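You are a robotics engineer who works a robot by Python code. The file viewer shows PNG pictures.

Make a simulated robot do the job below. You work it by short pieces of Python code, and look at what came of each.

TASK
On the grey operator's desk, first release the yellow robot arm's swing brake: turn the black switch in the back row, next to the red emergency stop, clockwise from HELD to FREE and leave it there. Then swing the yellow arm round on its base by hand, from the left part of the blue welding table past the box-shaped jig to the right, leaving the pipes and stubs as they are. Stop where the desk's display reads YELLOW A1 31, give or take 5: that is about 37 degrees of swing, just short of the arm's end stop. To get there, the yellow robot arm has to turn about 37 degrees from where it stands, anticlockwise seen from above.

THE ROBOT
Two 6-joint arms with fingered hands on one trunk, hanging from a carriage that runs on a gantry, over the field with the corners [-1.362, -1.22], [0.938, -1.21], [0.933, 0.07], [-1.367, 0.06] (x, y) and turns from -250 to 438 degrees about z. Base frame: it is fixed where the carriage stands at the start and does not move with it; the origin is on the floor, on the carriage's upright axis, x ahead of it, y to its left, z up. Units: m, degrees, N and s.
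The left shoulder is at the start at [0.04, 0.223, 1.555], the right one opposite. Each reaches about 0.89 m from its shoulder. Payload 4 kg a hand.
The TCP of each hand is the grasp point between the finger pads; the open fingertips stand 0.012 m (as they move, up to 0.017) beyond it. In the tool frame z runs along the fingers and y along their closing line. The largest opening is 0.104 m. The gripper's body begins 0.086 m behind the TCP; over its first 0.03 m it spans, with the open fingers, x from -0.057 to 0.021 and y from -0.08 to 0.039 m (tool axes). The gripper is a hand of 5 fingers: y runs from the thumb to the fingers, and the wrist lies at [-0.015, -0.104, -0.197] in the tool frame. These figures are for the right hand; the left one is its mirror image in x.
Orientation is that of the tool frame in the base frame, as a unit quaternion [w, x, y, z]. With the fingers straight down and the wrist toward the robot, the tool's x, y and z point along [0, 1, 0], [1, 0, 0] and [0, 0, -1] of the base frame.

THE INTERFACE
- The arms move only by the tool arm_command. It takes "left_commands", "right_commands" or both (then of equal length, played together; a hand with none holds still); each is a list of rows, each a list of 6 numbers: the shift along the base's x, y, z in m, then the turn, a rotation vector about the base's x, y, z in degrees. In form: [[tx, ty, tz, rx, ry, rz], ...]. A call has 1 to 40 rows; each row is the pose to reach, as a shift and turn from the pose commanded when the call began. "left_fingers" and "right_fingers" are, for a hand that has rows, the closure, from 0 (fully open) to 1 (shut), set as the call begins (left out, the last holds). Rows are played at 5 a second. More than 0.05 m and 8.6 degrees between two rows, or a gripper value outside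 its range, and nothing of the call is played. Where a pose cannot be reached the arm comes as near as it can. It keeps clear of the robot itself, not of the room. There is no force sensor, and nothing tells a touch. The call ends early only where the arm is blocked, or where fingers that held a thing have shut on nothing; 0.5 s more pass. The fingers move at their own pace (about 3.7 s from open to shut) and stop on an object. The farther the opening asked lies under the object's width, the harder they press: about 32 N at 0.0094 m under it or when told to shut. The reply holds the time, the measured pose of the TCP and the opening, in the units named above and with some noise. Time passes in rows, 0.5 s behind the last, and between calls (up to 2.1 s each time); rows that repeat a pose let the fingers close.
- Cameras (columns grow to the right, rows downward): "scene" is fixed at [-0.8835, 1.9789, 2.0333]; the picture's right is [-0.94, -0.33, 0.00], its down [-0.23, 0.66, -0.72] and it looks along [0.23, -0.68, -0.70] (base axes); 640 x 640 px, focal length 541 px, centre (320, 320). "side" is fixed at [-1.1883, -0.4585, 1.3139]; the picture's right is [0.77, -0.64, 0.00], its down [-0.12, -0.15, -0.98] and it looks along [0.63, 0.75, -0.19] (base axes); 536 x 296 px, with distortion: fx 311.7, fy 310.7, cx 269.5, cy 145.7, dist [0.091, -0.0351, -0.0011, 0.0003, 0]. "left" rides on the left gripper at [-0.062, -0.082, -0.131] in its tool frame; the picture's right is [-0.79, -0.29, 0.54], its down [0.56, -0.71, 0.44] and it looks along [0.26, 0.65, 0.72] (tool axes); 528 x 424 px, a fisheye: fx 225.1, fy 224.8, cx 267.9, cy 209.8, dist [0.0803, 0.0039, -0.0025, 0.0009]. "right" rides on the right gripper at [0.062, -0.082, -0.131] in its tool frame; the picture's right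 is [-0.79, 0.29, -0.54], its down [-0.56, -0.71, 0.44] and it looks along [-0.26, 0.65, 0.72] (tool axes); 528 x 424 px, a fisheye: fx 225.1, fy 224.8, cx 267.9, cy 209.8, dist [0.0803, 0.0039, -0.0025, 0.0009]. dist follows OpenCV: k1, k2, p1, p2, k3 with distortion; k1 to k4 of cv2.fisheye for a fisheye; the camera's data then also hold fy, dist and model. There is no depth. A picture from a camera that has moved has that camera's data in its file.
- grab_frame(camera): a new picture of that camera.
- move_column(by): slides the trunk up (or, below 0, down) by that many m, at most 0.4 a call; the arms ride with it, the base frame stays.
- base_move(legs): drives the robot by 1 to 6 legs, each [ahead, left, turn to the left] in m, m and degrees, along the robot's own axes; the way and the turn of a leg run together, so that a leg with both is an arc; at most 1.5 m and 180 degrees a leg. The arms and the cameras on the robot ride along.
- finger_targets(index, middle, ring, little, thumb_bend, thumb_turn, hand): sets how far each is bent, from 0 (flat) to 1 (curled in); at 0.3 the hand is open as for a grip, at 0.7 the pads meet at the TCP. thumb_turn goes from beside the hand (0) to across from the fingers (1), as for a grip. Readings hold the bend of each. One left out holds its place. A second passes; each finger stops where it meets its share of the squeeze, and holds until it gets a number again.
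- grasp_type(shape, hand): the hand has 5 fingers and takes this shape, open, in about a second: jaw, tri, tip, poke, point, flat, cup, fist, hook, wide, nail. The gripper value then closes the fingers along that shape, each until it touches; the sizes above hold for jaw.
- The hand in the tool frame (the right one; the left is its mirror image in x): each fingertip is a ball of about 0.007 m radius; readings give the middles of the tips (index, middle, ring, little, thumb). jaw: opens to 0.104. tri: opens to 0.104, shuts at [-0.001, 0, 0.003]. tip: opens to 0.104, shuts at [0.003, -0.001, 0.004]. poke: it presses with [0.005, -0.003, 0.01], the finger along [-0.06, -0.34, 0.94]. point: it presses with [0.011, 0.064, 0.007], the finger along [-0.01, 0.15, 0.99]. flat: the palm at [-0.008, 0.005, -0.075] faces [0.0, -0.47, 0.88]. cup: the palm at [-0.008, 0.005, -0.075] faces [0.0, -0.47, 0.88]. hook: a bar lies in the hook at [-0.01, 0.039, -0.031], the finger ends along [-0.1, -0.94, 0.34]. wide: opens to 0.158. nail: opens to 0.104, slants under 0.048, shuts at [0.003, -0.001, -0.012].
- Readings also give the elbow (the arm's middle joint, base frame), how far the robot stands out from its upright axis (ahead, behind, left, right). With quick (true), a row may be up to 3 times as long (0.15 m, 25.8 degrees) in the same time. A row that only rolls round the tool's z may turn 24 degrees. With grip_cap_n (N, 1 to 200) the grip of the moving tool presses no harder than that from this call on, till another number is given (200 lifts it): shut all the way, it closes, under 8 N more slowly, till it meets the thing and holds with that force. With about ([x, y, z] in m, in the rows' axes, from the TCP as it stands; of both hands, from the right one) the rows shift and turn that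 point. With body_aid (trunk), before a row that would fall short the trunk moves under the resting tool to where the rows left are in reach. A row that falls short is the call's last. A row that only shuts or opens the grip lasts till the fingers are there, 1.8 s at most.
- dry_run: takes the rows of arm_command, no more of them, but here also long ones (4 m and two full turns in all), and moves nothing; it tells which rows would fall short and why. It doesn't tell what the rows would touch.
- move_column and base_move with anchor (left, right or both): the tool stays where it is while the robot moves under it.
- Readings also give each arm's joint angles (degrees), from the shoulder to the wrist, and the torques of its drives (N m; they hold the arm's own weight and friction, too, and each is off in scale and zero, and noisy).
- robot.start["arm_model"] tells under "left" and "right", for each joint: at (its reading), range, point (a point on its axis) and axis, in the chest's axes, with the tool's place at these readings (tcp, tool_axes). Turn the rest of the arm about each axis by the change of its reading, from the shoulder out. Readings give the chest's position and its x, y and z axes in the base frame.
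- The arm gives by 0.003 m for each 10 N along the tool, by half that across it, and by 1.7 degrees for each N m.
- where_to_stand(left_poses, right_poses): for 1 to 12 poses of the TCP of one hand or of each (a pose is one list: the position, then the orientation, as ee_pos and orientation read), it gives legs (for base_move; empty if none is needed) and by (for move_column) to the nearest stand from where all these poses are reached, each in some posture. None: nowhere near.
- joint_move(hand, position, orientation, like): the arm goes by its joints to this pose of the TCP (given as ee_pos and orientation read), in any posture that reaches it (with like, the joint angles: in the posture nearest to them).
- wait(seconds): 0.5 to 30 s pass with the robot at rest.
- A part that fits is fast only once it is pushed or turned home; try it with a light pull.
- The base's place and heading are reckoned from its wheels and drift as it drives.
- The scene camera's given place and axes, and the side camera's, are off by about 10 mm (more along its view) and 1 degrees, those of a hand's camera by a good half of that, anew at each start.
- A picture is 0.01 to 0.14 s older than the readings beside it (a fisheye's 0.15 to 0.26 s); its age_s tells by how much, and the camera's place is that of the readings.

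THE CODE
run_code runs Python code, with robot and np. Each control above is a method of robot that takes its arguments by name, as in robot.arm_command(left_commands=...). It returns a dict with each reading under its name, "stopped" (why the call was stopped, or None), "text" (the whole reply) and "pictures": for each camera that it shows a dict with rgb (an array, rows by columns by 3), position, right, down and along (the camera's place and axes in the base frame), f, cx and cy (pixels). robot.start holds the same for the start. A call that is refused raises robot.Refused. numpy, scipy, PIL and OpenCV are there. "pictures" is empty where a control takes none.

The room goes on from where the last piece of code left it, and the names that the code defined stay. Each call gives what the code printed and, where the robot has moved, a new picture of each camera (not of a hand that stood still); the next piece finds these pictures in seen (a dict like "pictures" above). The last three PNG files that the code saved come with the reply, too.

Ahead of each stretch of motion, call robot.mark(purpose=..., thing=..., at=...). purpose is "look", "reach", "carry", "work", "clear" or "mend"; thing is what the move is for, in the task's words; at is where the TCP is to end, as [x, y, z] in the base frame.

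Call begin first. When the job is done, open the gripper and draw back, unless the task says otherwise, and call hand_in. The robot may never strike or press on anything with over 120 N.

Request:
begin()

```text
The code runs in /workdir/runs/start0.
t: 0.0
left_ee_pos: [0.2945, 0.3995, 0.9809]
left_orientation: [0.001, 0.707, 0.708, 0.001]
left_opening: 0.1034
left_shape: jaw
left_bend: [0.3, 0.3, 0.3, 0.3, 0.3, 0.98]
left_fingertips: [[-0.0108, 0.0584, 0.0025], [0.0099, 0.0593, 0.0034], [0.031, 0.0586, -0.0006], [0.0549, 0.0558, -0.0174], [0.0003, -0.0597, 0.0025]]
left_joint angles: [-34.5, 28.7, 0.0, 108.7, 14.9, -35.9, 15.3]
left_joint torques: [-0.25, 5.53, 0.39, 6.5, -0.79, 0.74, 0.07]
left_elbow: [-0.1058, 0.3865, 1.2903]
right_ee_pos: [0.6202, 0.0411, 0.9809]
right_orientation: [-0.001, 0.707, 0.707, 0.0]
right_opening: 0.104
right_shape: jaw
right_bend: [0.3, 0.3, 0.3, 0.3, 0.3, 0.98]
right_fingertips: [[0.0108, 0.0579, 0.0028], [-0.0095, 0.0594, 0.0043], [-0.0311, 0.059, -0.0004], [-0.0541, 0.0554, -0.0178], [-0.0006, -0.0591, 0.0011]]
right_joint angles: [38.1, -18.0, 0.0, 32.3, 149.6, 37.5, -154.6]
right_joint torques: [17.7, -5.34, 1.16, 7.61, 0.72, -0.67, -0.01]
right_elbow: [0.2658, -0.1165, 1.319]
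trunk travel left (down, up): [-0.728, 0.072]
robot x, y, heading: [0.0029, 0.0008, 0.2]
stands out: [0.697, 0.176, 0.462, 0.293]
chest position: [0.0008, 0.0003, 1.5549]
chest axes: [[1.0, 0.0, 0.0], [0.0, 1.0, 0.0], [0.0, 0.0, 1.0]]
at 0 s; pictures: scene, right, left, side
```

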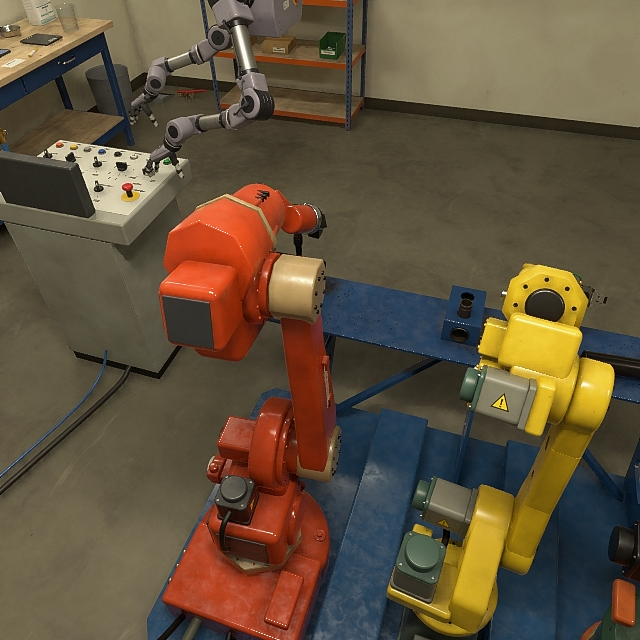

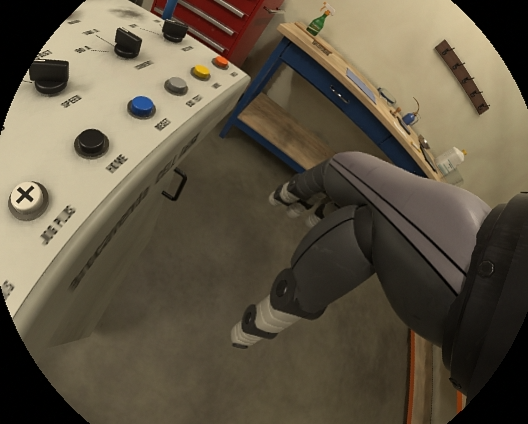

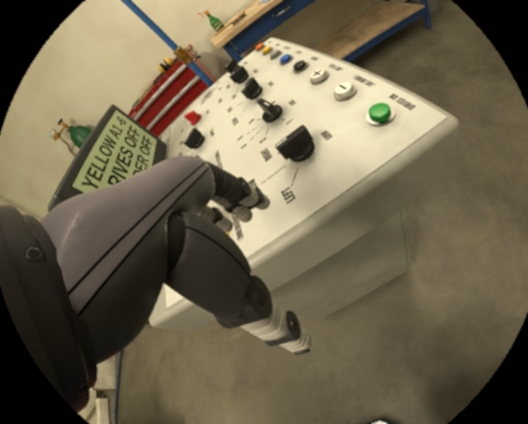

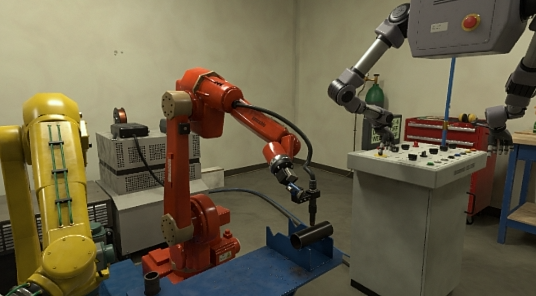

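```python
import cv2, json
from PIL import Image
S=robot.start
print(S.keys())
for k,v in S['pictures'].items():
    print(k,{a:(b if a!='rgb' else b.shape) for a,b in v.items()})
print(json.dumps(S['arm_model'],default=lambda o:np.array(o).tolist()))
def save(pic,name,box=None,s=2):
    im=pic['rgb'] if isinstance(pic,dict) else pic
    if box: im=im[box[1]:box[3],box[0]:box[2]]
    im=cv2.resize(np.ascontiguousarray(im),None,fx=s,fy=s,interpolation=cv2.INTER_CUBIC)
    Image.fromarray(im).save(name)
P0=S['pictures']
save(P0['scene'],'a.png',(0,80,220,260),5)
save(P0['side'],'b.png',None,3)
save(P0['left'],'c.png',None,2.5)
```

```text
dict_keys(['stopped', 'text', 't', 'left_ee_pos', 'left_orientation', 'left_opening', 'left_shape', 'left_bend', 'left_fingertips', 'left_joint angles', 'left_joint torques', 'left_elbow', 'right_ee_pos', 'right_orientation', 'right_opening', 'right_shape', 'right_bend', 'right_fingertips', 'right_joint angles', 'right_joint torques', 'right_elbow', 'trunk travel left (down, up)', 'robot x, y, heading', 'stands out', 'chest position', 'chest axes', 'pictures', 'arm_model'])
scene {'position': array([-0.8835,  1.9789,  2.0333]), 'right': array([-0.9447, -0.3279,  0.    ]), 'down': array([-0.2287,  0.659 , -0.7165]), 'along': array([ 0.235 , -0.6769, -0.6975]), 'f': 541.1, 'cx': 320.0, 'cy': 320.0, 'age_s': 0.097, 'rgb': (640, 640, 3)}
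right {'position': array([0.5392, 0.102 , 1.1127]), 'right': array([ 0.2886, -0.7885,  0.5431]), 'down': array([-0.7063, -0.5582, -0.4352]), 'along': array([ 0.6463, -0.258 , -0.7181]), 'f': 225.1, 'cx': 267.9, 'cy': 209.8, 'fy': 224.8, 'dist': array([ 0.0803,  0.0039, -0.0025,  0.0009]), 'model': 'fisheye', 'age_s': 0.181, 'rgb': (424, 528, 3)}
left {'position': array([0.2126, 0.3375, 1.1124]), 'right': array([-0.2867, -0.7883, -0.5445]), 'down': array([-0.7066,  0.5578, -0.4355]), 'along': array([ 0.6469,  0.2598, -0.7169]), 'f': 225.1, 'cx': 267.9, 'cy': 209.8, 'fy': 224.8, 'dist': array([ 0.0803,  0.0039, -0.0025,  0.0009]), 'model': 'fisheye', 'age_s': 0.169, 'rgb': (424, 528, 3)}
side {'position': array([-1.1883, -0.4585,  1.3139]), 'right': array([ 0.7688, -0.6394,  0.    ]), 'down': array([-0.1241, -0.1493, -0.981 ]), 'along': array([ 0.6273,  0.7542, -0.1941]), 'f': 311.7, 'cx': 269.5, 'cy': 145.7, 'fy': 310.7, 'dist': array([ 0.091 , -0.0351, -0.0011,  0.0003,  0.    ]), 'model': 'radial', 'age_s': 0.113, 'rgb': (296, 536, 3)}
{"left": {"at": [-34.54, 28.68, 0.0, 108.72, 14.86, -35.94, 15.32], "range": [[-66.0, 170.0], [-23.0, 147.0], [0.0, 0.0], [2.0, 144.0], [-164.0, 164.0], [-115.0, 115.0], [-172.0, 172.0]], "point": [[0.04, 0.1523, 0.0], [0.04, 0.223, 0.0], [-0.0114, 0.2725, -0.0746], [-0.1062, 0.3881, -0.2659], [-0.0196, 0.3867, -0.3222], [0.1909, 0.4147, -0.3763], [0.2241, 0.4147, -0.4202]], "axis": [[0.0, -1.0, 0.0], [0.8238, 0.0, -0.5669], [0.0, 0.0, 0.0], [-0.272, -0.8773, -0.3953], [-0.9398, 0.154, 0.305], [-0.2099, -0.9646, -0.1598], [-0.6026, -0.0011, 0.798]], "slides": [false, false, false, false, false, false, false], "tcp": [0.2956, 0.3999, -0.5734], "tool_axes": [[-0.0009, 1.0, 0.0006], [1.0, 0.0009, 0.001], [0.001, 0.0007, -1.0]]}, "right": {"at":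 [38.1, -17.97, 0.0, 32.33, 149.55, 37.5, -154.64], "range": [[-66.0, 170.0], [-23.0, 147.0], [0.0, 0.0], [2.0, 144.0], [-164.0, 164.0], [-115.0, 115.0], [-172.0, 172.0]], "point": [[0.04, -0.1524, 0.0], [0.04, -0.223, 0.0], [0.1006, -0.1911, -0.0773], [0.2658, -0.1168, -0.2389], [0.3458, -0.0861, -0.2967], [0.517, 0.0252, -0.3764], [0.5501, 0.0252, -0.4203]], "axis": [[0.0, -1.0, 0.0], [-0.7869, 0.0, -0.6171], [0.0, 0.0, 0.0], [0.1903, -0.9512, -0.2427], [0.9168, 0.2607, -0.3025], [-0.342, 0.9036, -0.2578], [0.6018, -0.0001, -0.7986]], "slides": [false, false, false, false, false, false, false], "tcp": [0.6214, 0.0402, -0.5736], "tool_axes": [[0.0001, 1.0, -0.0001], [1.0, -0.0001, 0.0], [0.0, -0.0001, -1.0]]}}
at 0 s; pictures: a.png, b.png, c.png
```

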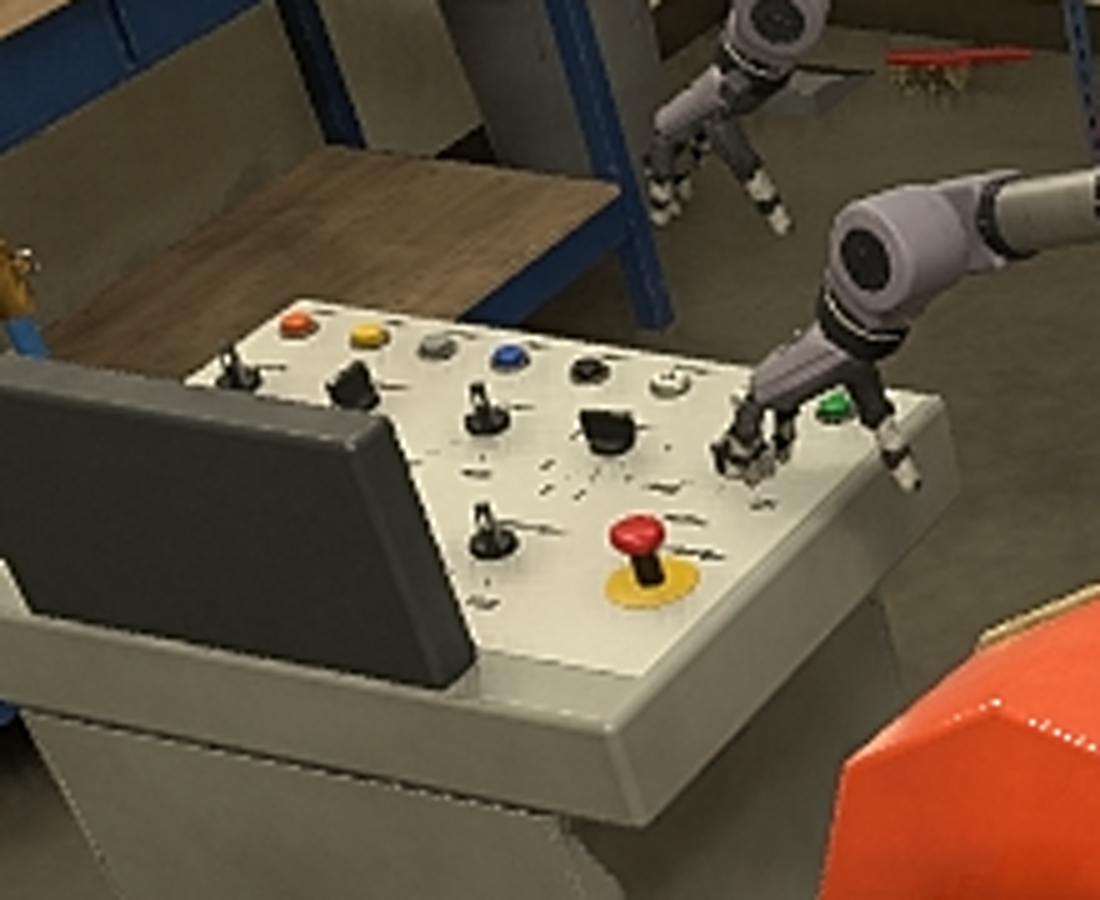

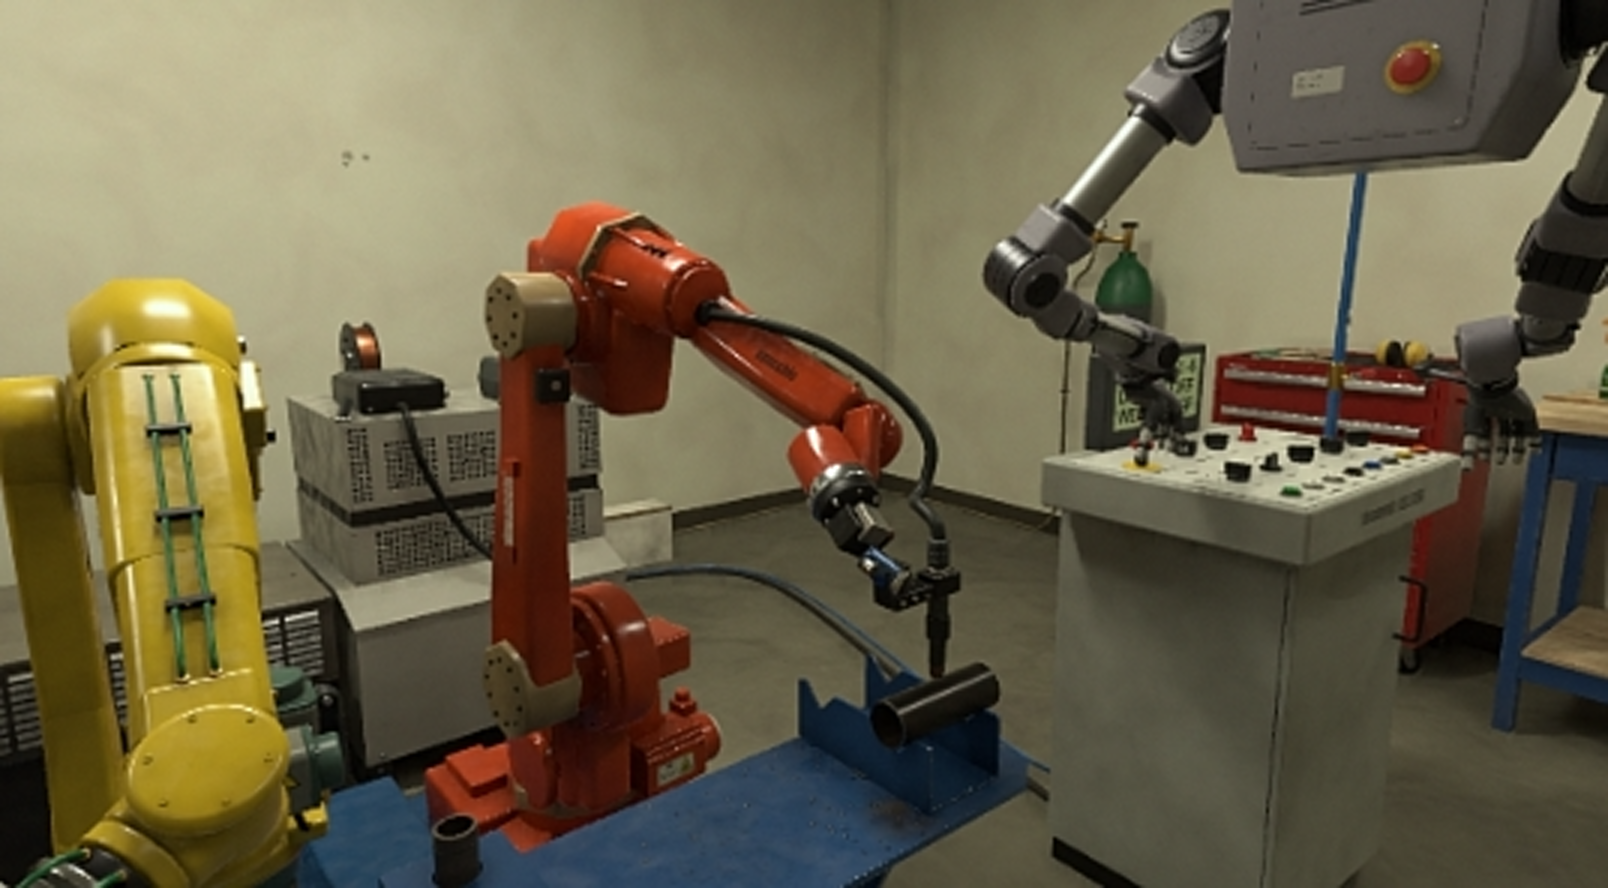

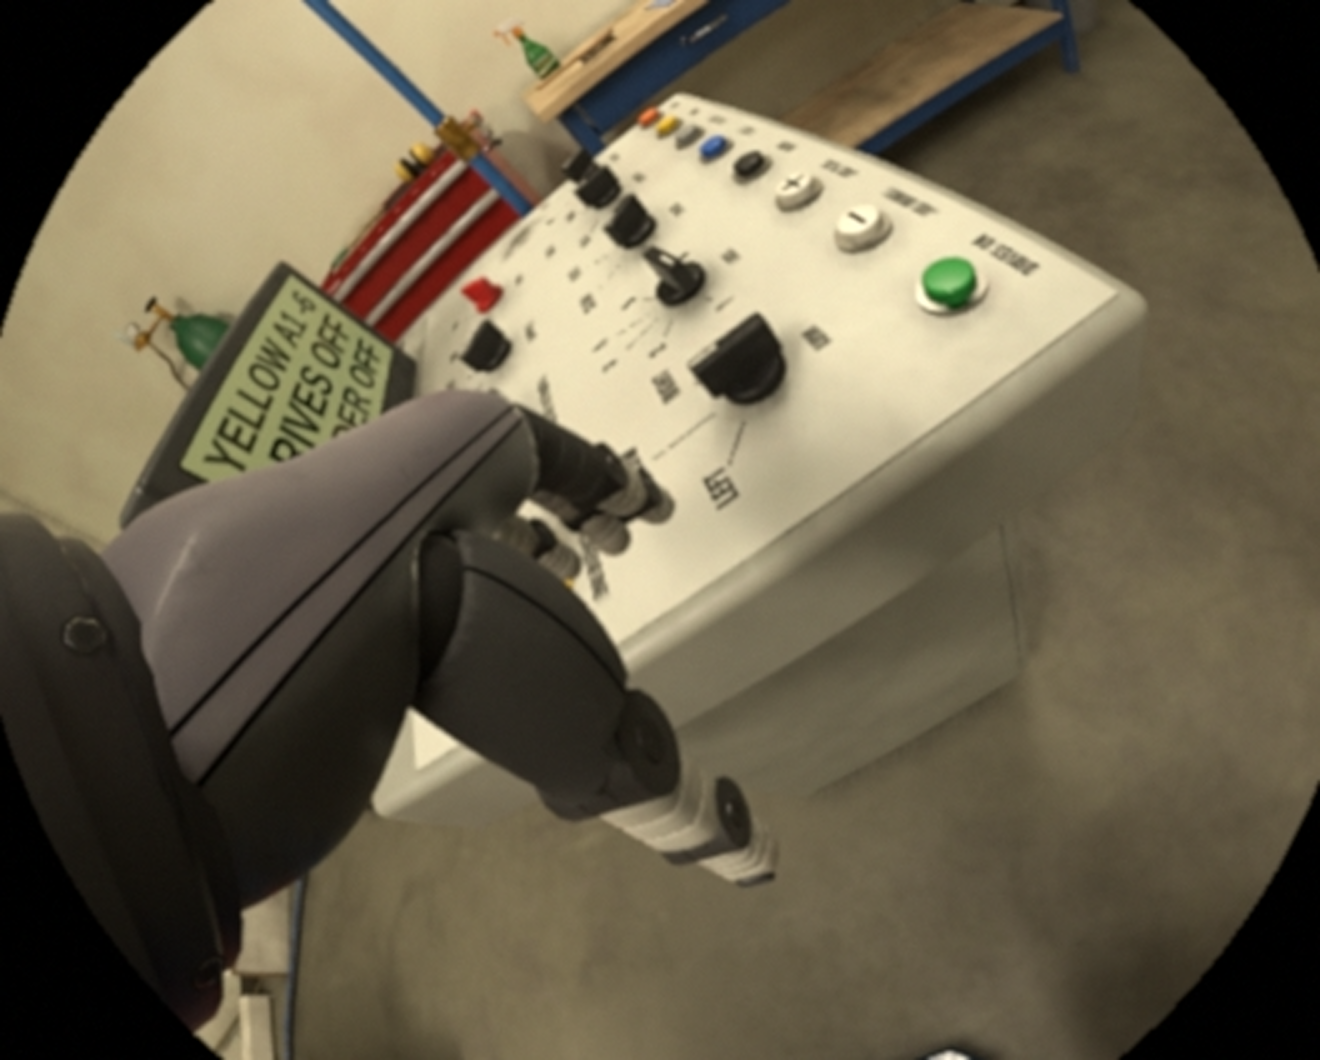

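```python
from scipy.spatial.transform import Rotation as Rot
from scipy.optimize import least_squares
def Kd(c):
    K=np.array([[c['f'],0,c['cx']],[0,c.get('fy',c['f']),c['cy']],[0,0,1.]])
    return K,np.array(c.get('dist',np.zeros(5)),float)
def Rc(c): return np.array([c['right'],c['down'],c['along']],float)
def ray(c,uv):
    K,d=Kd(c); p=np.array(uv,float).reshape(1,1,2)
    if c.get('model')=='fisheye':
        x=(uv[0]-K[0,2])/K[0,0]; y=(uv[1]-K[1,2])/K[1,1]; td=np.hypot(x,y); t=td
        for _ in range(30): t=td/(1+d[0]*t**2+d[1]*t**4+d[2]*t**6+d[3]*t**8)
        v=np.array([np.sin(t)*x/td,np.sin(t)*y/td,np.cos(t)])
    else:
        n=cv2.undistortPoints(p,K,d).ravel(); v=np.array([n[0],n[1],1.])
    v=Rc(c).T@v
    return np.array(c['position'],float),v/np.linalg.norm(v)
def proj(c,P):
    P=np.atleast_2d(np.array(P,float)); K,d=Kd(c)
    q=(P-c['position'])@Rc(c).T
    if c.get('model')=='fisheye':
        r=np.hypot(q[:,0],q[:,1])+1e-12; t=np.arctan2(r,q[:,2]); td=t*(1+d[0]*t**2+d[1]*t**4+d[2]*t**6+d[3]*t**8)
        x=td*q[:,0]/r; y=td*q[:,1]/r
    else:
        a=q[:,0]/q[:,2]; b=q[:,1]/q[:,2]; r2=a*a+b*b; k=1+d[0]*r2+d[1]*r2**2+d[4]*r2**3
        x=a*k+2*d[2]*a*b+d[3]*(r2+2*a*a); y=b*k+d[2]*(r2+2*b*b)+2*d[3]*a*b
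    return np.stack([K[0,0]*x+K[0,2],K[1,1]*y+K[1,2]],1)
def tri(*obs):
    A=np.zeros((3,3)); b=np.zeros(3)
    for c,uv in obs:
        o,v=ray(c,uv); M=np.eye(3)-np.outer(v,v); A+=M; b+=M@o
    P=np.linalg.solve(A,b)
    return P.round(4),[ (proj(c,P)[0]-uv).round(1) for c,uv in obs]
def onz(c,uv,z):
    o,v=ray(c,uv); return o+v*(z-o[2])/v[2]
def avg(cam,n=8):
    fs=[robot.grab_frame(camera=cam)['pictures'][cam] for _ in range(n)]
    c=dict(fs[-1]); c['rgb']=np.mean([f['rgb'].astype(float) for f in fs],0).round().astype(np.uint8)
    for k in ['position','right','down','along']: c[k]=np.mean([f[k] for f in fs],0)
    return c
r=robot.grab_frame(camera='scene'); print(r['text'])
A0={k:avg(k,6) for k in ['scene','side','left','right']}
r=robot.grab_frame(camera='scene'); print(r['text'])
def grid(pic,name,box,s,step=10,pts=None):
    im=pic['rgb'][box[1]:box[3],box[0]:box[2]]
    im=cv2.resize(np.ascontiguousarray(im),None,fx=s,fy=s,interpolation=cv2.INTER_CUBIC)
    for x in range((box[0]//step+1)*step,box[2],step):
        X=int((x-box[0]+.5)*s); cv2.line(im,(X,0),(X,8),(0,255,255),1); cv2.putText(im,str(x),(X-12,20),0,.4,(0,255,255),1)
    for y in range((box[1]//step+1)*step,box[3],step):
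        Y=int((y-box[1]+.5)*s); cv2.line(im,(0,Y),(8,Y),(0,255,255),1); cv2.putText(im,str(y),(10,Y+4),0,.4,(0,255,255),1)
    if pts is not None:
        for u,v in proj(pic,pts):
            cv2.circle(im,(int((u-box[0]+.5)*s),int((v-box[1]+.5)*s)),2,(255,0,255),-1)
    Image.fromarray(im).save(name)
grid(A0['scene'],'a.png',(70,135,190,225),10)
grid(A0['side'],'b.png',(340,105,500,195),8)
grid(A0['right'],'c.png',(0,0,270,260),4,20)
```

```text
taken
taken
at 0 s; pictures: a.png, b.png, c.png
```

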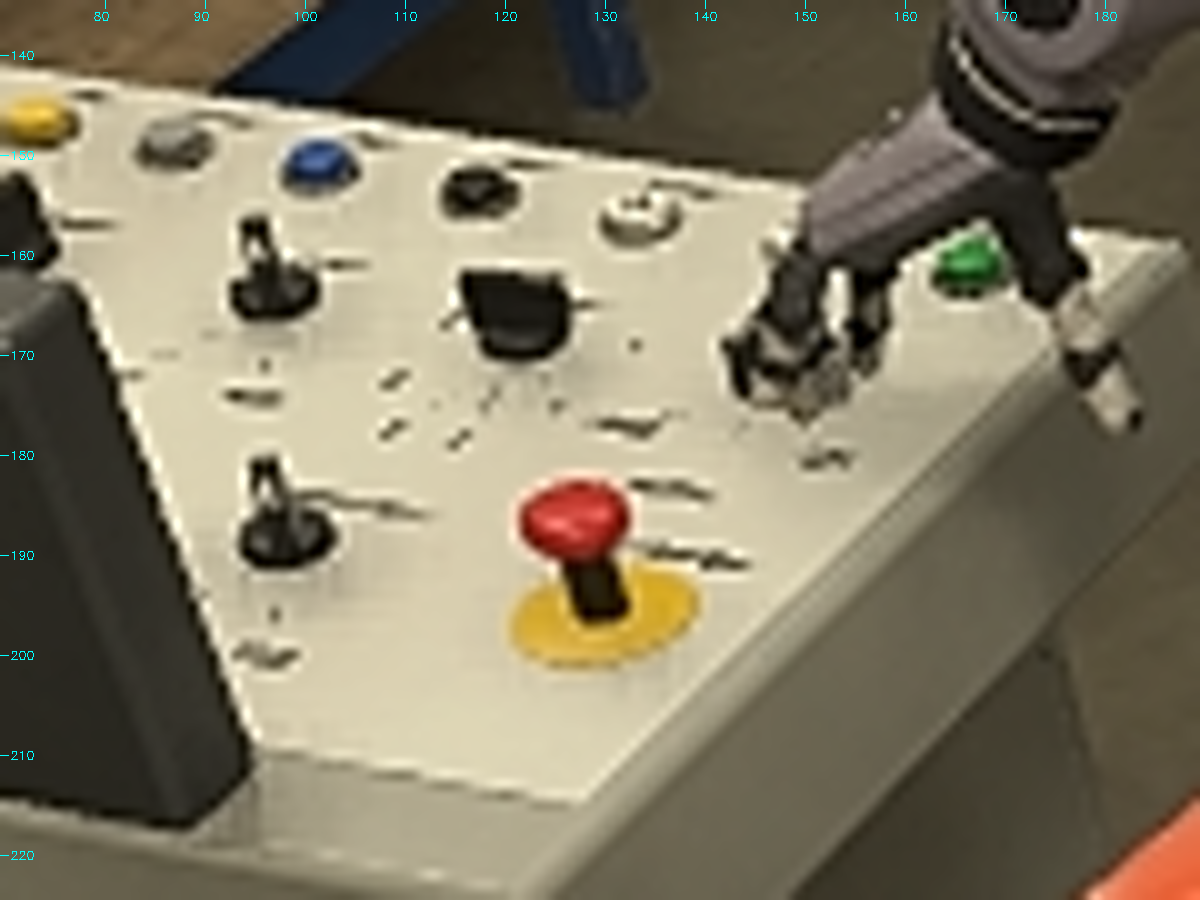

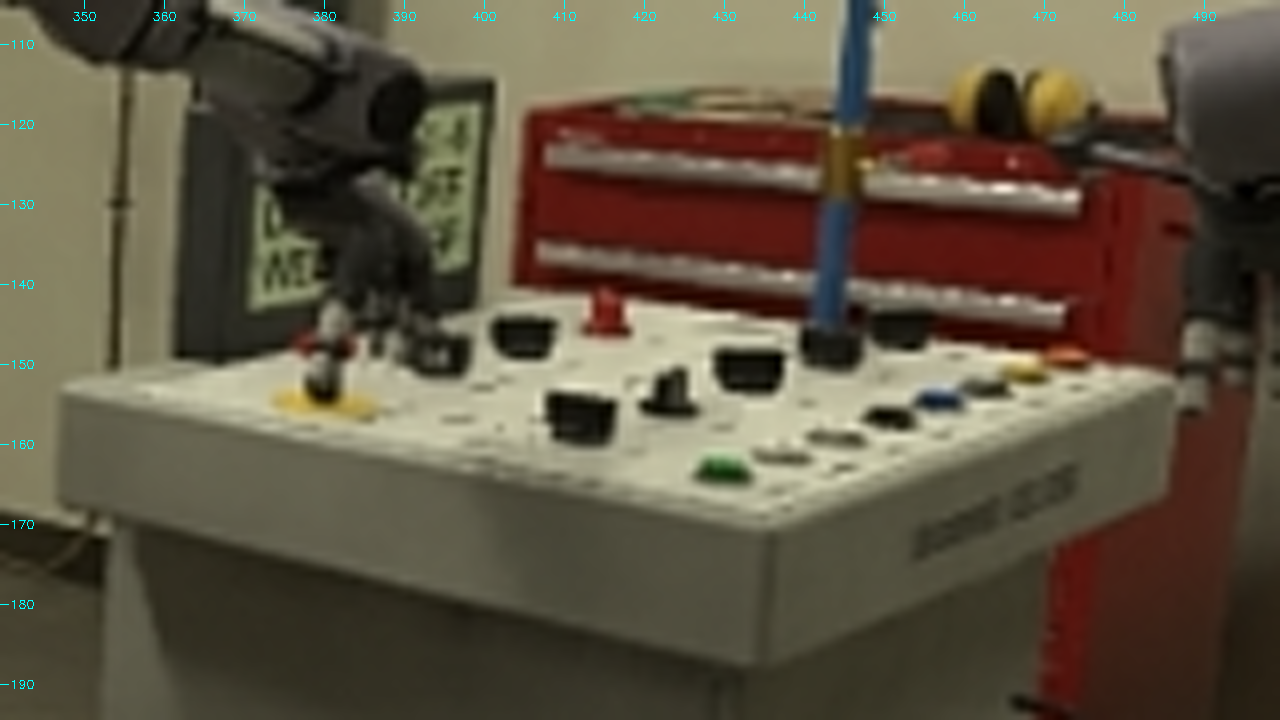

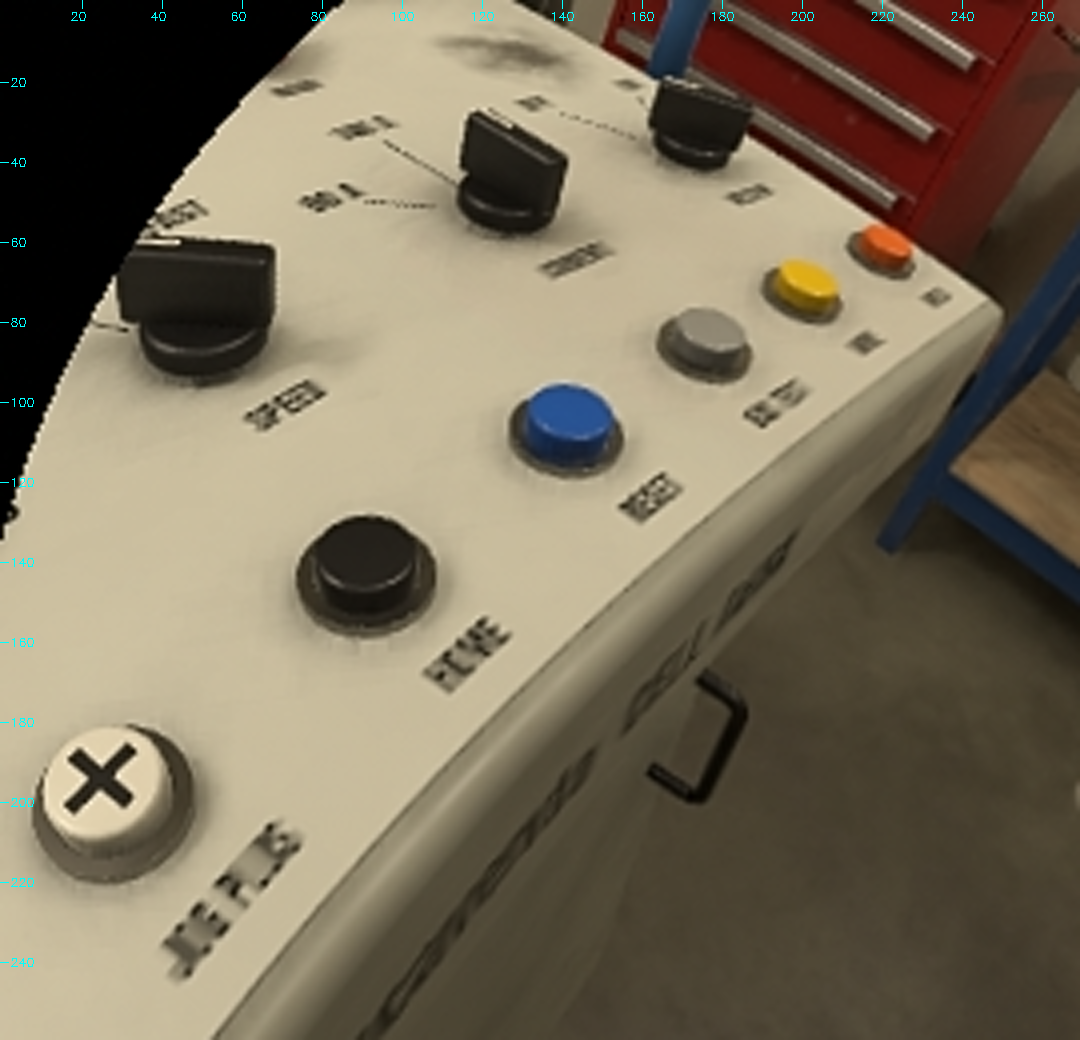

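```python
def q2R(q): return Rot.from_quat([q[1],q[2],q[3],q[0]])
def R2q(R):
    x=R.as_quat(); return [x[3],x[0],x[1],x[2]]
def tips(r,h): return np.array(r[h+'_ee_pos'])+q2R(r[h+'_orientation']).apply(np.array(r[h+'_fingertips']))
T=np.vstack([tips(S,'left'),tips(S,'right')])
grid(A0['left'],'a.png',(160,20,470,230),4,20,T)
grid(A0['scene'],'b.png',(30,90,200,200),7,10,T)
grid(A0['side'],'c.png',(360,110,530,185),8,10,T)
```

```text
at 0 s; pictures: a.png, b.png, c.png
```

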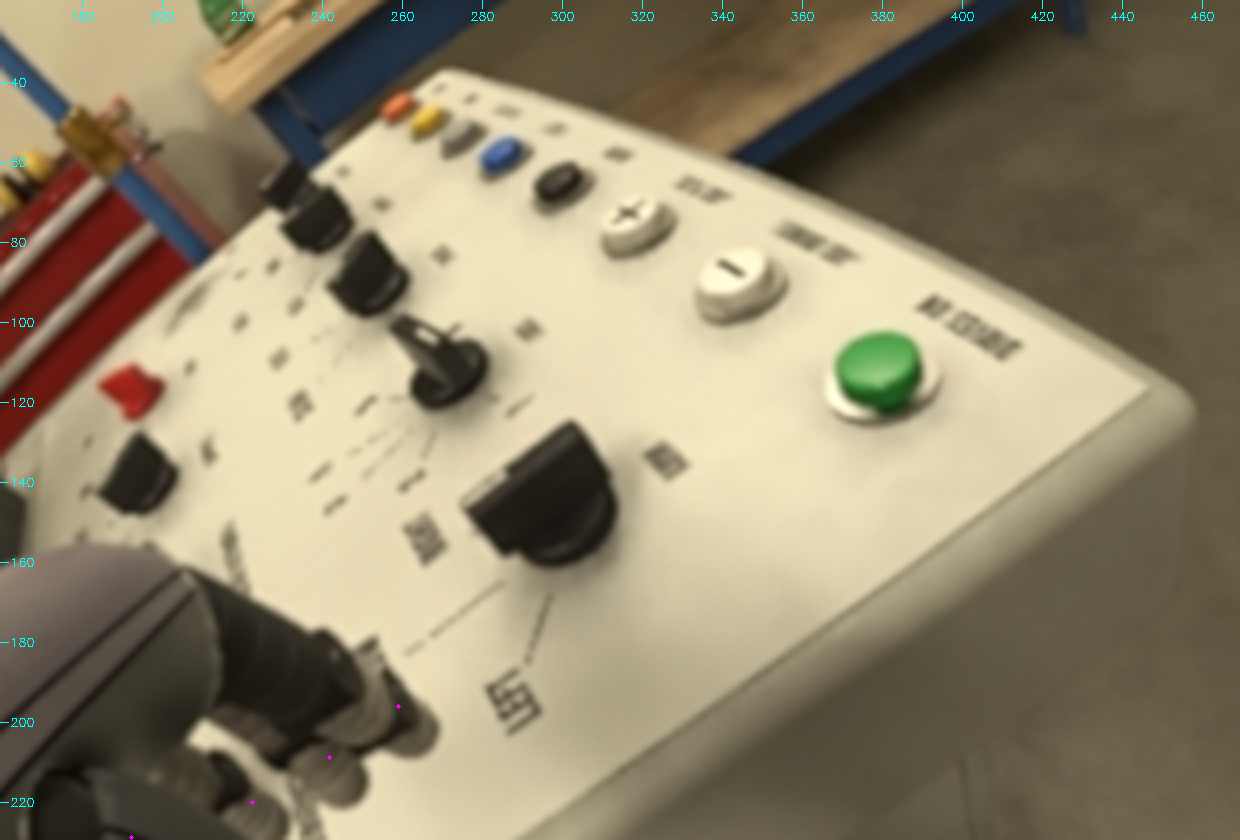

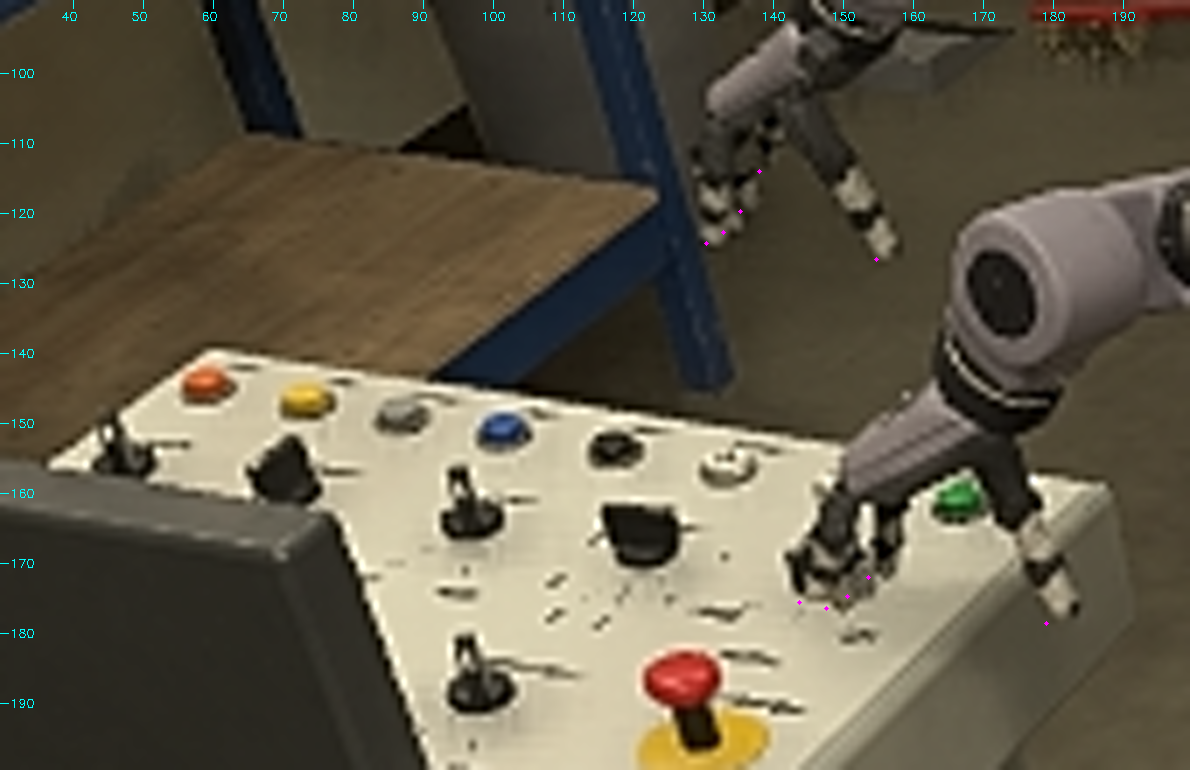

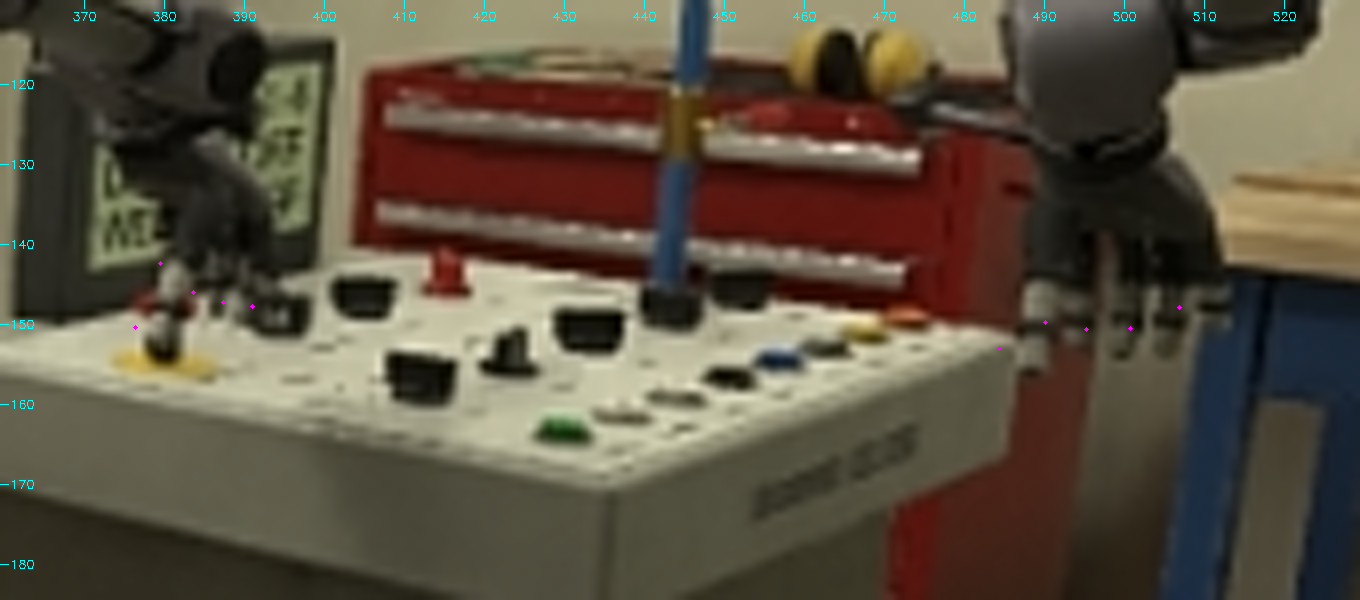

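```python
grid(A0['left'],'a.png',(180,170,340,370),5,20,T)
grid(A0['right'],'b.png',(200,170,360,370),5,20,T)
for nm,obs in dict(green=[('left',(379,109.5)),('scene',(166.4,159.9)),('side',(429.9,162.6))],
  plus=[('left',(316.5,72.25)),('right',(24.75,194)),('scene',(133.4,155.2)),('side',(444,158.4))],
  orange=[('left',(258.5,45)),('right',(221,59.5)),('scene',(58.6,143.6)),('side',(472.75,148.6))],
  sw=[('scene',(97.9,188)),('side',(394.5,150.5))]).items():
    print(nm,tri(*[(A0[c],np.array(u)) for c,u in obs]))
```

```text
green (array([0.4127, 0.2187, 0.9252]), [array([ 5.7, -6.2]), array([-0.8,  2.1]), array([-0.7, -0.7])])
plus (array([0.5722, 0.2226, 0.9253]), [array([ 4.3, -2.5]), array([4.3, 4.2]), array([-1.1,  1.2]), array([-1.4, -1.3])])
orange (array([0.953 , 0.226 , 0.9229]), [array([ 2.4, -1.2]), array([3.6, 2. ]), array([-1. ,  0.1]), array([-2.6, -0.4])])
sw (array([0.5621, 0.4811, 0.9198]), [array([-0., -0.]), array([-0.,  0.])])
at 0 s; pictures: a.png, b.png
```

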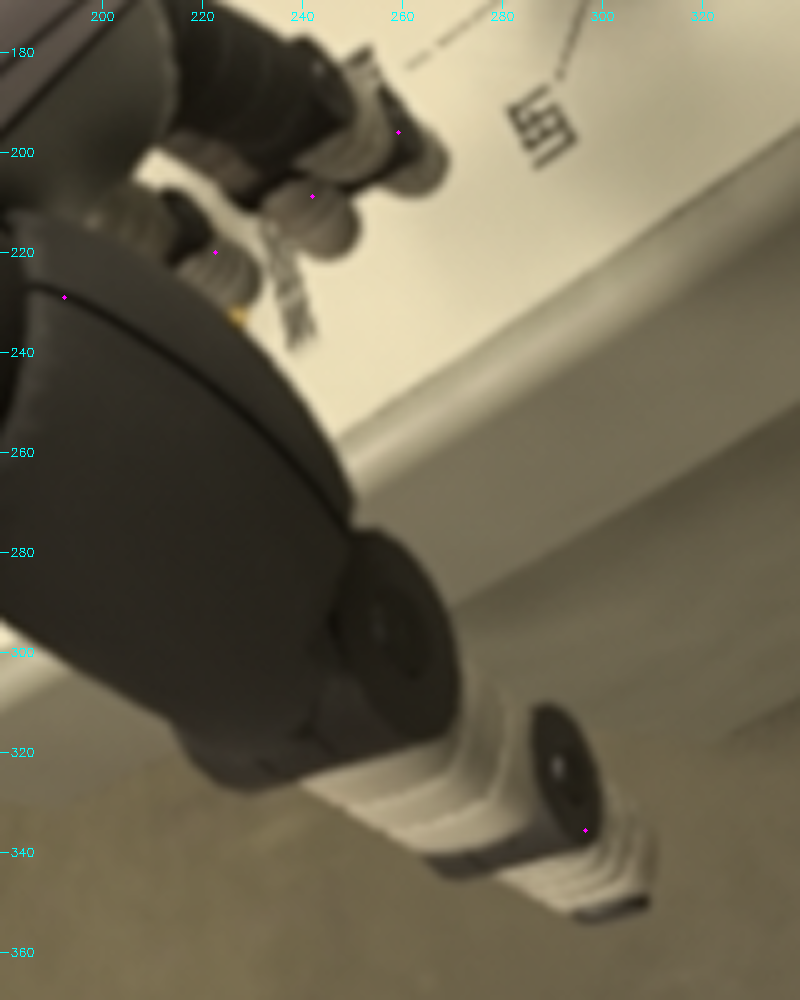

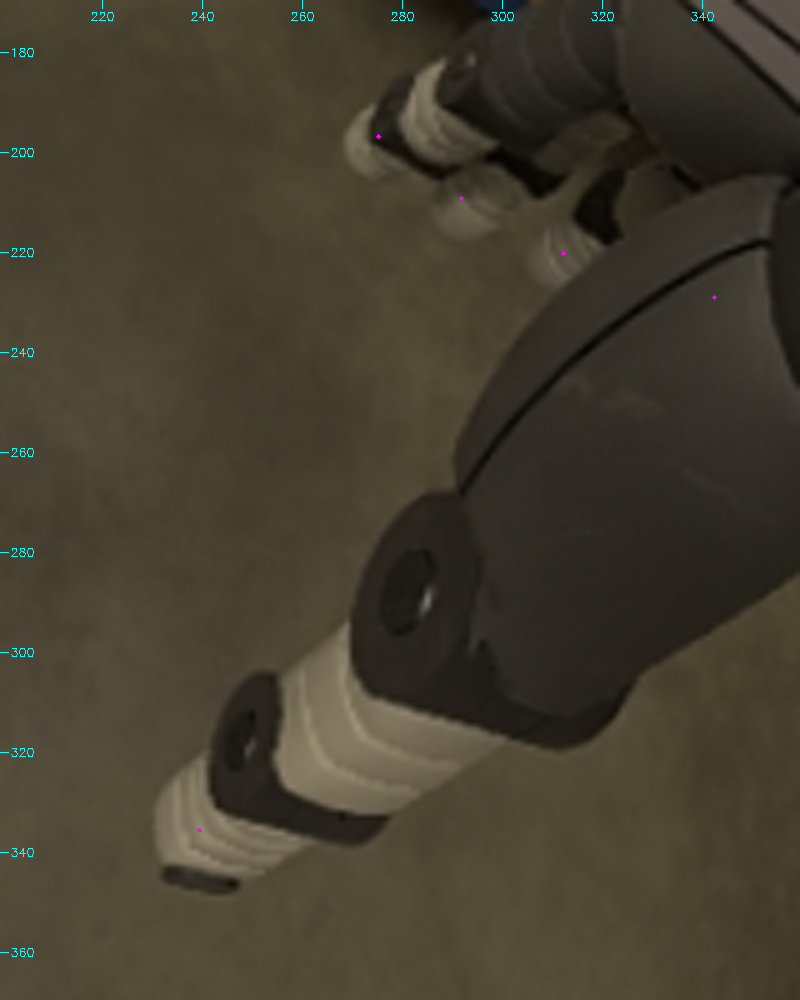

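```python
CAMS=['scene','side','left','right']
CORR={k:np.zeros(6) for k in CAMS}
def cor(c,k,x=None):
    x=CORR[k] if x is None else x
    R=Rc(c); c=dict(c)
    c['position']=np.array(c['position'])+R.T@x[:3]
    R2=Rot.from_rotvec(x[3:]).as_matrix()@R
    c['right'],c['down'],c['along']=R2
    return c
VIEWS={k+'0':(k,A0[k]) for k in CAMS}
OBS=[]  # (point, view, uv, sigma)
def add(view,d,s=0.7):
    for p,uv in d.items(): OBS.append((p,view,np.array(uv,float),s))
FIX={}
for h in ['left','right']:
    for i,n in enumerate(['i','m','r','l','t']): FIX[h[0]+n+'0']=tips(S,h)[i]
add('left0',dict(green=(379,109.5),minus=(342.25,86.5),plus=(316.5,72.25),black=(298.5,63.5),blue=(284.5,57),gray=(273.75,52.25),yellow=(265.75,48.25),orange=(258.5,45)))
add('left0',dict(li0=(262,201.5),lm0=(244.5,214.5),lr0=(224.7,225),lt0=(299.5,341.5)),1.5)
add('right0',dict(plus=(24.75,194),black=(91.25,137.75),blue=(142,102.25),gray=(177,81.75),yellow=(201.25,69.25),orange=(221,59.5)))
add('right0',dict(ri0=(275.5,198),rm0=(293,210),rr0=(312.5,220.5),rt0=(241.5,335.5)),1.5)
add('scene0',dict(orange=(58.6,143.6),yellow=(72.9,145.8),gray=(86.5,147.9),blue=(101.4,150.1),black=(117.2,152.8),plus=(133.4,155.2),green=(166.4,159.9),sw=(97.9,188)),.4)
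add('scene0',dict(lt0=(181.4,175.6),rt0=(156.1,124.8),ri0=(131.2,123.2)),.7)
add('side0',dict(green=(429.9,162.6),minus=(437.1,160.6),plus=(444,158.4),black=(450.6,155.9),blue=(456.75,153.9),gray=(462.6,152.25),yellow=(467.6,150.5),orange=(472.75,148.6)),.4)
add('side0',dict(lt0=(379.9,152.9),rt0=(488.4,154.6),sw=(394.5,150.5)),.7)
def bundle(verbose=True):
    names=sorted({o[0] for o in OBS if o[0] not in FIX})
    X0=[tri(*[(cor(VIEWS[v][1],VIEWS[v][0]),uv) for p,v,uv,s in OBS if p==n])[0] for n in names]
    sig={'scene':[.008,.008,.015,.012,.012,.012],'side':[.008,.008,.015,.012,.012,.012],'left':[.005,.005,.007,.008,.008,.008],'right':[.005,.005,.007,.008,.008,.008]}
    def f(x):
        cs={k:x[6*i:6*i+6] for i,k in enumerate(CAMS)}
        V={v:cor(c,k,cs[k]) for v,(k,c) in VIEWS.items()}
        P=dict(FIX); P.update({n:x[24+3*i:27+3*i] for i,n in enumerate(names)})
        return np.concatenate([(proj(V[v],P[p])[0]-uv)/s for p,v,uv,s in OBS]+[cs[k]/sig[k] for k in CAMS])
    s=least_squares(f,np.concatenate([CORR[k] for k in CAMS]+X0),loss='soft_l1',x_scale=.01)
    for i,k in enumerate(CAMS): CORR[k]=s.x[6*i:6*i+6]
    PT={n:s.x[24+3*i:27+3*i] for i,n in enumerate(names)}
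    if verbose:
        for k in CAMS: print(k,(CORR[k][:3]*1000).round(1),np.degrees(CORR[k][3:]).round(2))
        for n in names: print(n,PT[n].round(4))
        res=s.fun[:2*len(OBS)].reshape(-1,2)
        for o,r_ in zip(OBS,res):
            if np.abs(r_).max()>1.5: print('res',o[0],o[1],(r_*o[3]).round(1))
    return PT
PT=bundle()
C0={k:cor(A0[k],k) for k in CAMS}
grid(A0['scene'],'a.png',(400,240,640,640),3,20)
grid(A0['side'],'b.png',(0,80,200,296),5,20)
```

```text
scene [-0.7  3.7 -5.3] [ 0.46  0.48 -1.01]
side [ 2.  -7.  -1.4] [-0.24  0.51 -0.28]
left [-1.6 -4.7  0. ] [ 0.05  0.12 -0.18]
right [-0.7 -0.9 -3. ] [-0.03 -0.05 -0.53]
black [0.653  0.2312 0.9274]
blue [0.7323 0.2318 0.9277]
gray [0.8079 0.2325 0.9269]
green [0.4111 0.2304 0.93  ]
minus [0.4929 0.2309 0.9294]
orange [0.9531 0.2335 0.9271]
plus [0.5724 0.231  0.9285]
sw [0.5611 0.5    0.9267]
yellow [0.8779 0.2328 0.9269]
at 0 s; pictures: a.png, b.png
```

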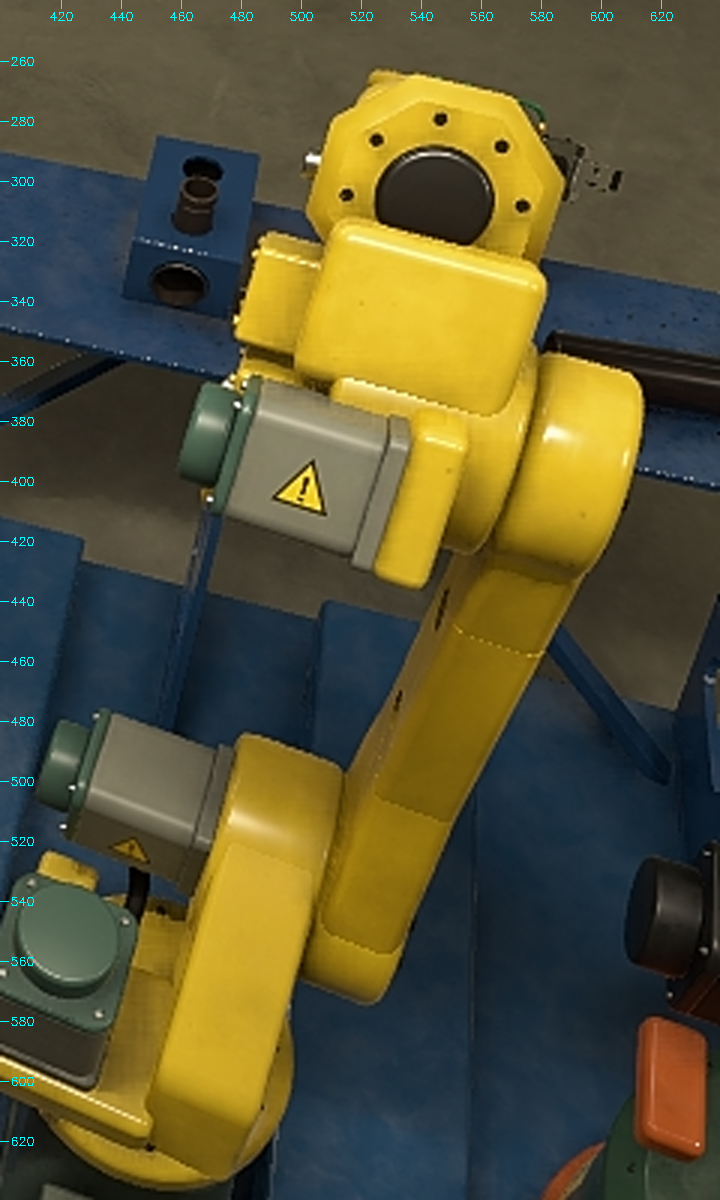

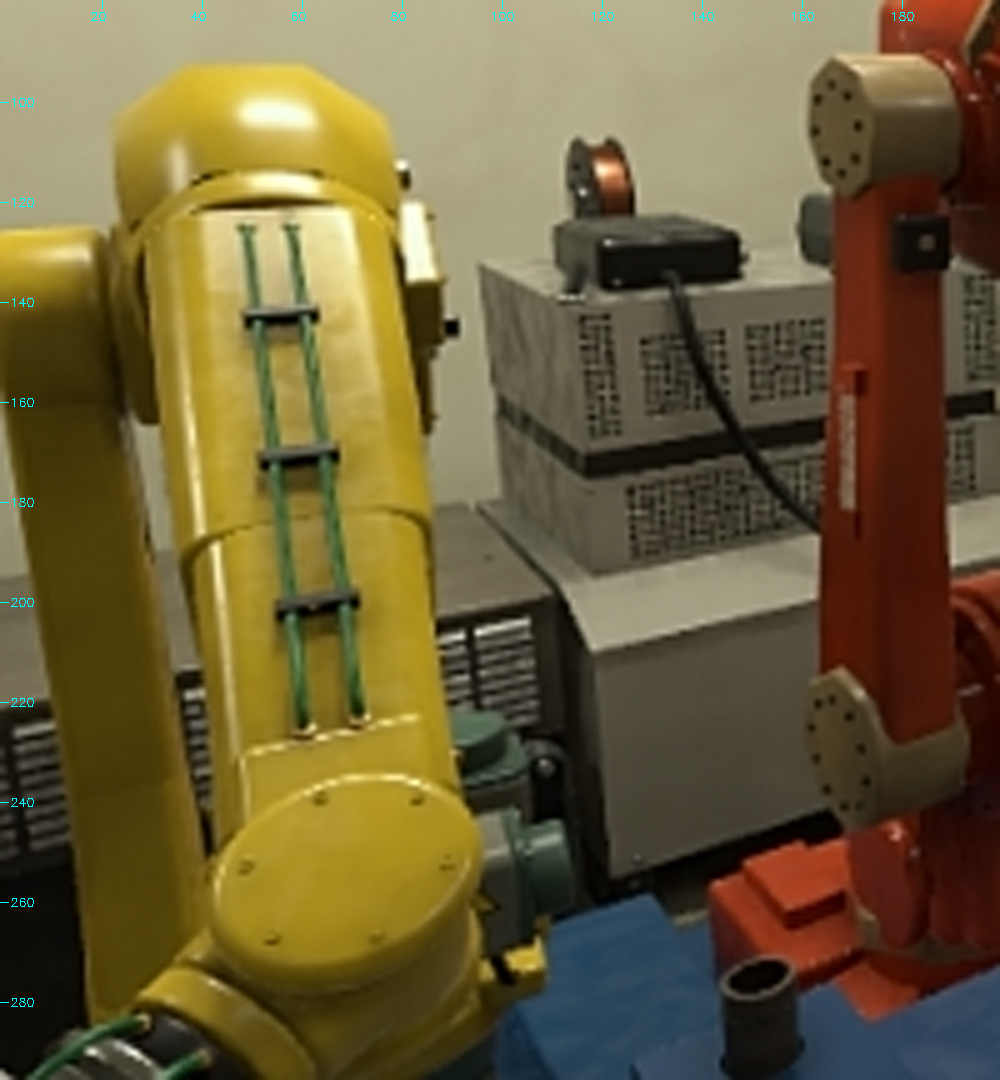

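```python
def ortho(c,name,xr,yr,z,ppm=1500,step=.05):
    xs=np.arange(xr[0],xr[1],1/ppm); ys=np.arange(yr[1],yr[0],-1/ppm)
    X,Y=np.meshgrid(xs,ys); uv=proj(c,np.stack([X.ravel(),Y.ravel(),np.full(X.size,z)],1)).astype(np.float32)
    im=cv2.remap(c['rgb'],uv[:,0].reshape(X.shape),uv[:,1].reshape(X.shape),cv2.INTER_CUBIC)
    for x in np.arange(np.ceil(xr[0]/step)*step,xr[1],step):
        u=int((x-xr[0])*ppm); cv2.line(im,(u,0),(u,8),(0,255,255)); cv2.putText(im,'%.2f'%x,(u-14,20),0,.4,(255,0,255),1)
    for y in np.arange(np.ceil(yr[0]/step)*step,yr[1],step):
        v=int((yr[1]-y)*ppm); cv2.line(im,(0,v),(8,v),(0,255,255)); cv2.putText(im,'%.2f'%y,(10,v+4),0,.4,(255,0,255),1)
    Image.fromarray(im).save(name)
# SPEED switch top ends
print('speed back',tri((C0['right'],np.array([31.5,59.0])),(C0['left'],np.array([242.5,90.5]))))
print('speed front',tri((C0['right'],np.array([67.5,61.0])),(C0['left'],np.array([251.5,77.3]))))
print('SPEED label',tri((C0['right'],np.array([70.7,100.7])),(C0['left'],np.array([270,83.3])),(C0['scene'],np.array([103.8,161]))))
print('HOME label',tri((C0['right'],np.array([116.3,163])),(C0['left'],np.array([314,58])),(C0['scene'],np.array([122.5,151]))))
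ortho(C0['scene'],'a.png',(.3,1.05),(.15,.7),.917)
ortho(C0['left'],'b.png',(.3,1.05),(.15,.7),.917)
ortho(C0['right'],'c.png',(.3,1.05),(.15,.7),.917)
```

```text
speed back (array([0.6706, 0.3518, 0.949 ]), [array([0. , 1.2]), array([-0.5, -0.3])])
speed front (array([0.6969, 0.3205, 0.9496]), [array([-0. ,  1.3]), array([-0.6, -0.3])])
SPEED label (array([0.68  , 0.2963, 0.9182]), [array([-1. ,  0.3]), array([ 0.7, -0.3]), array([-0.4, -0.1])])
HOME label (array([0.652 , 0.1972, 0.9182]), [array([-0.6, -0.2]), array([ 0.5, -0.4]), array([-0.2,  0.1])])
at 0 s; pictures: a.png, b.png, c.png
```

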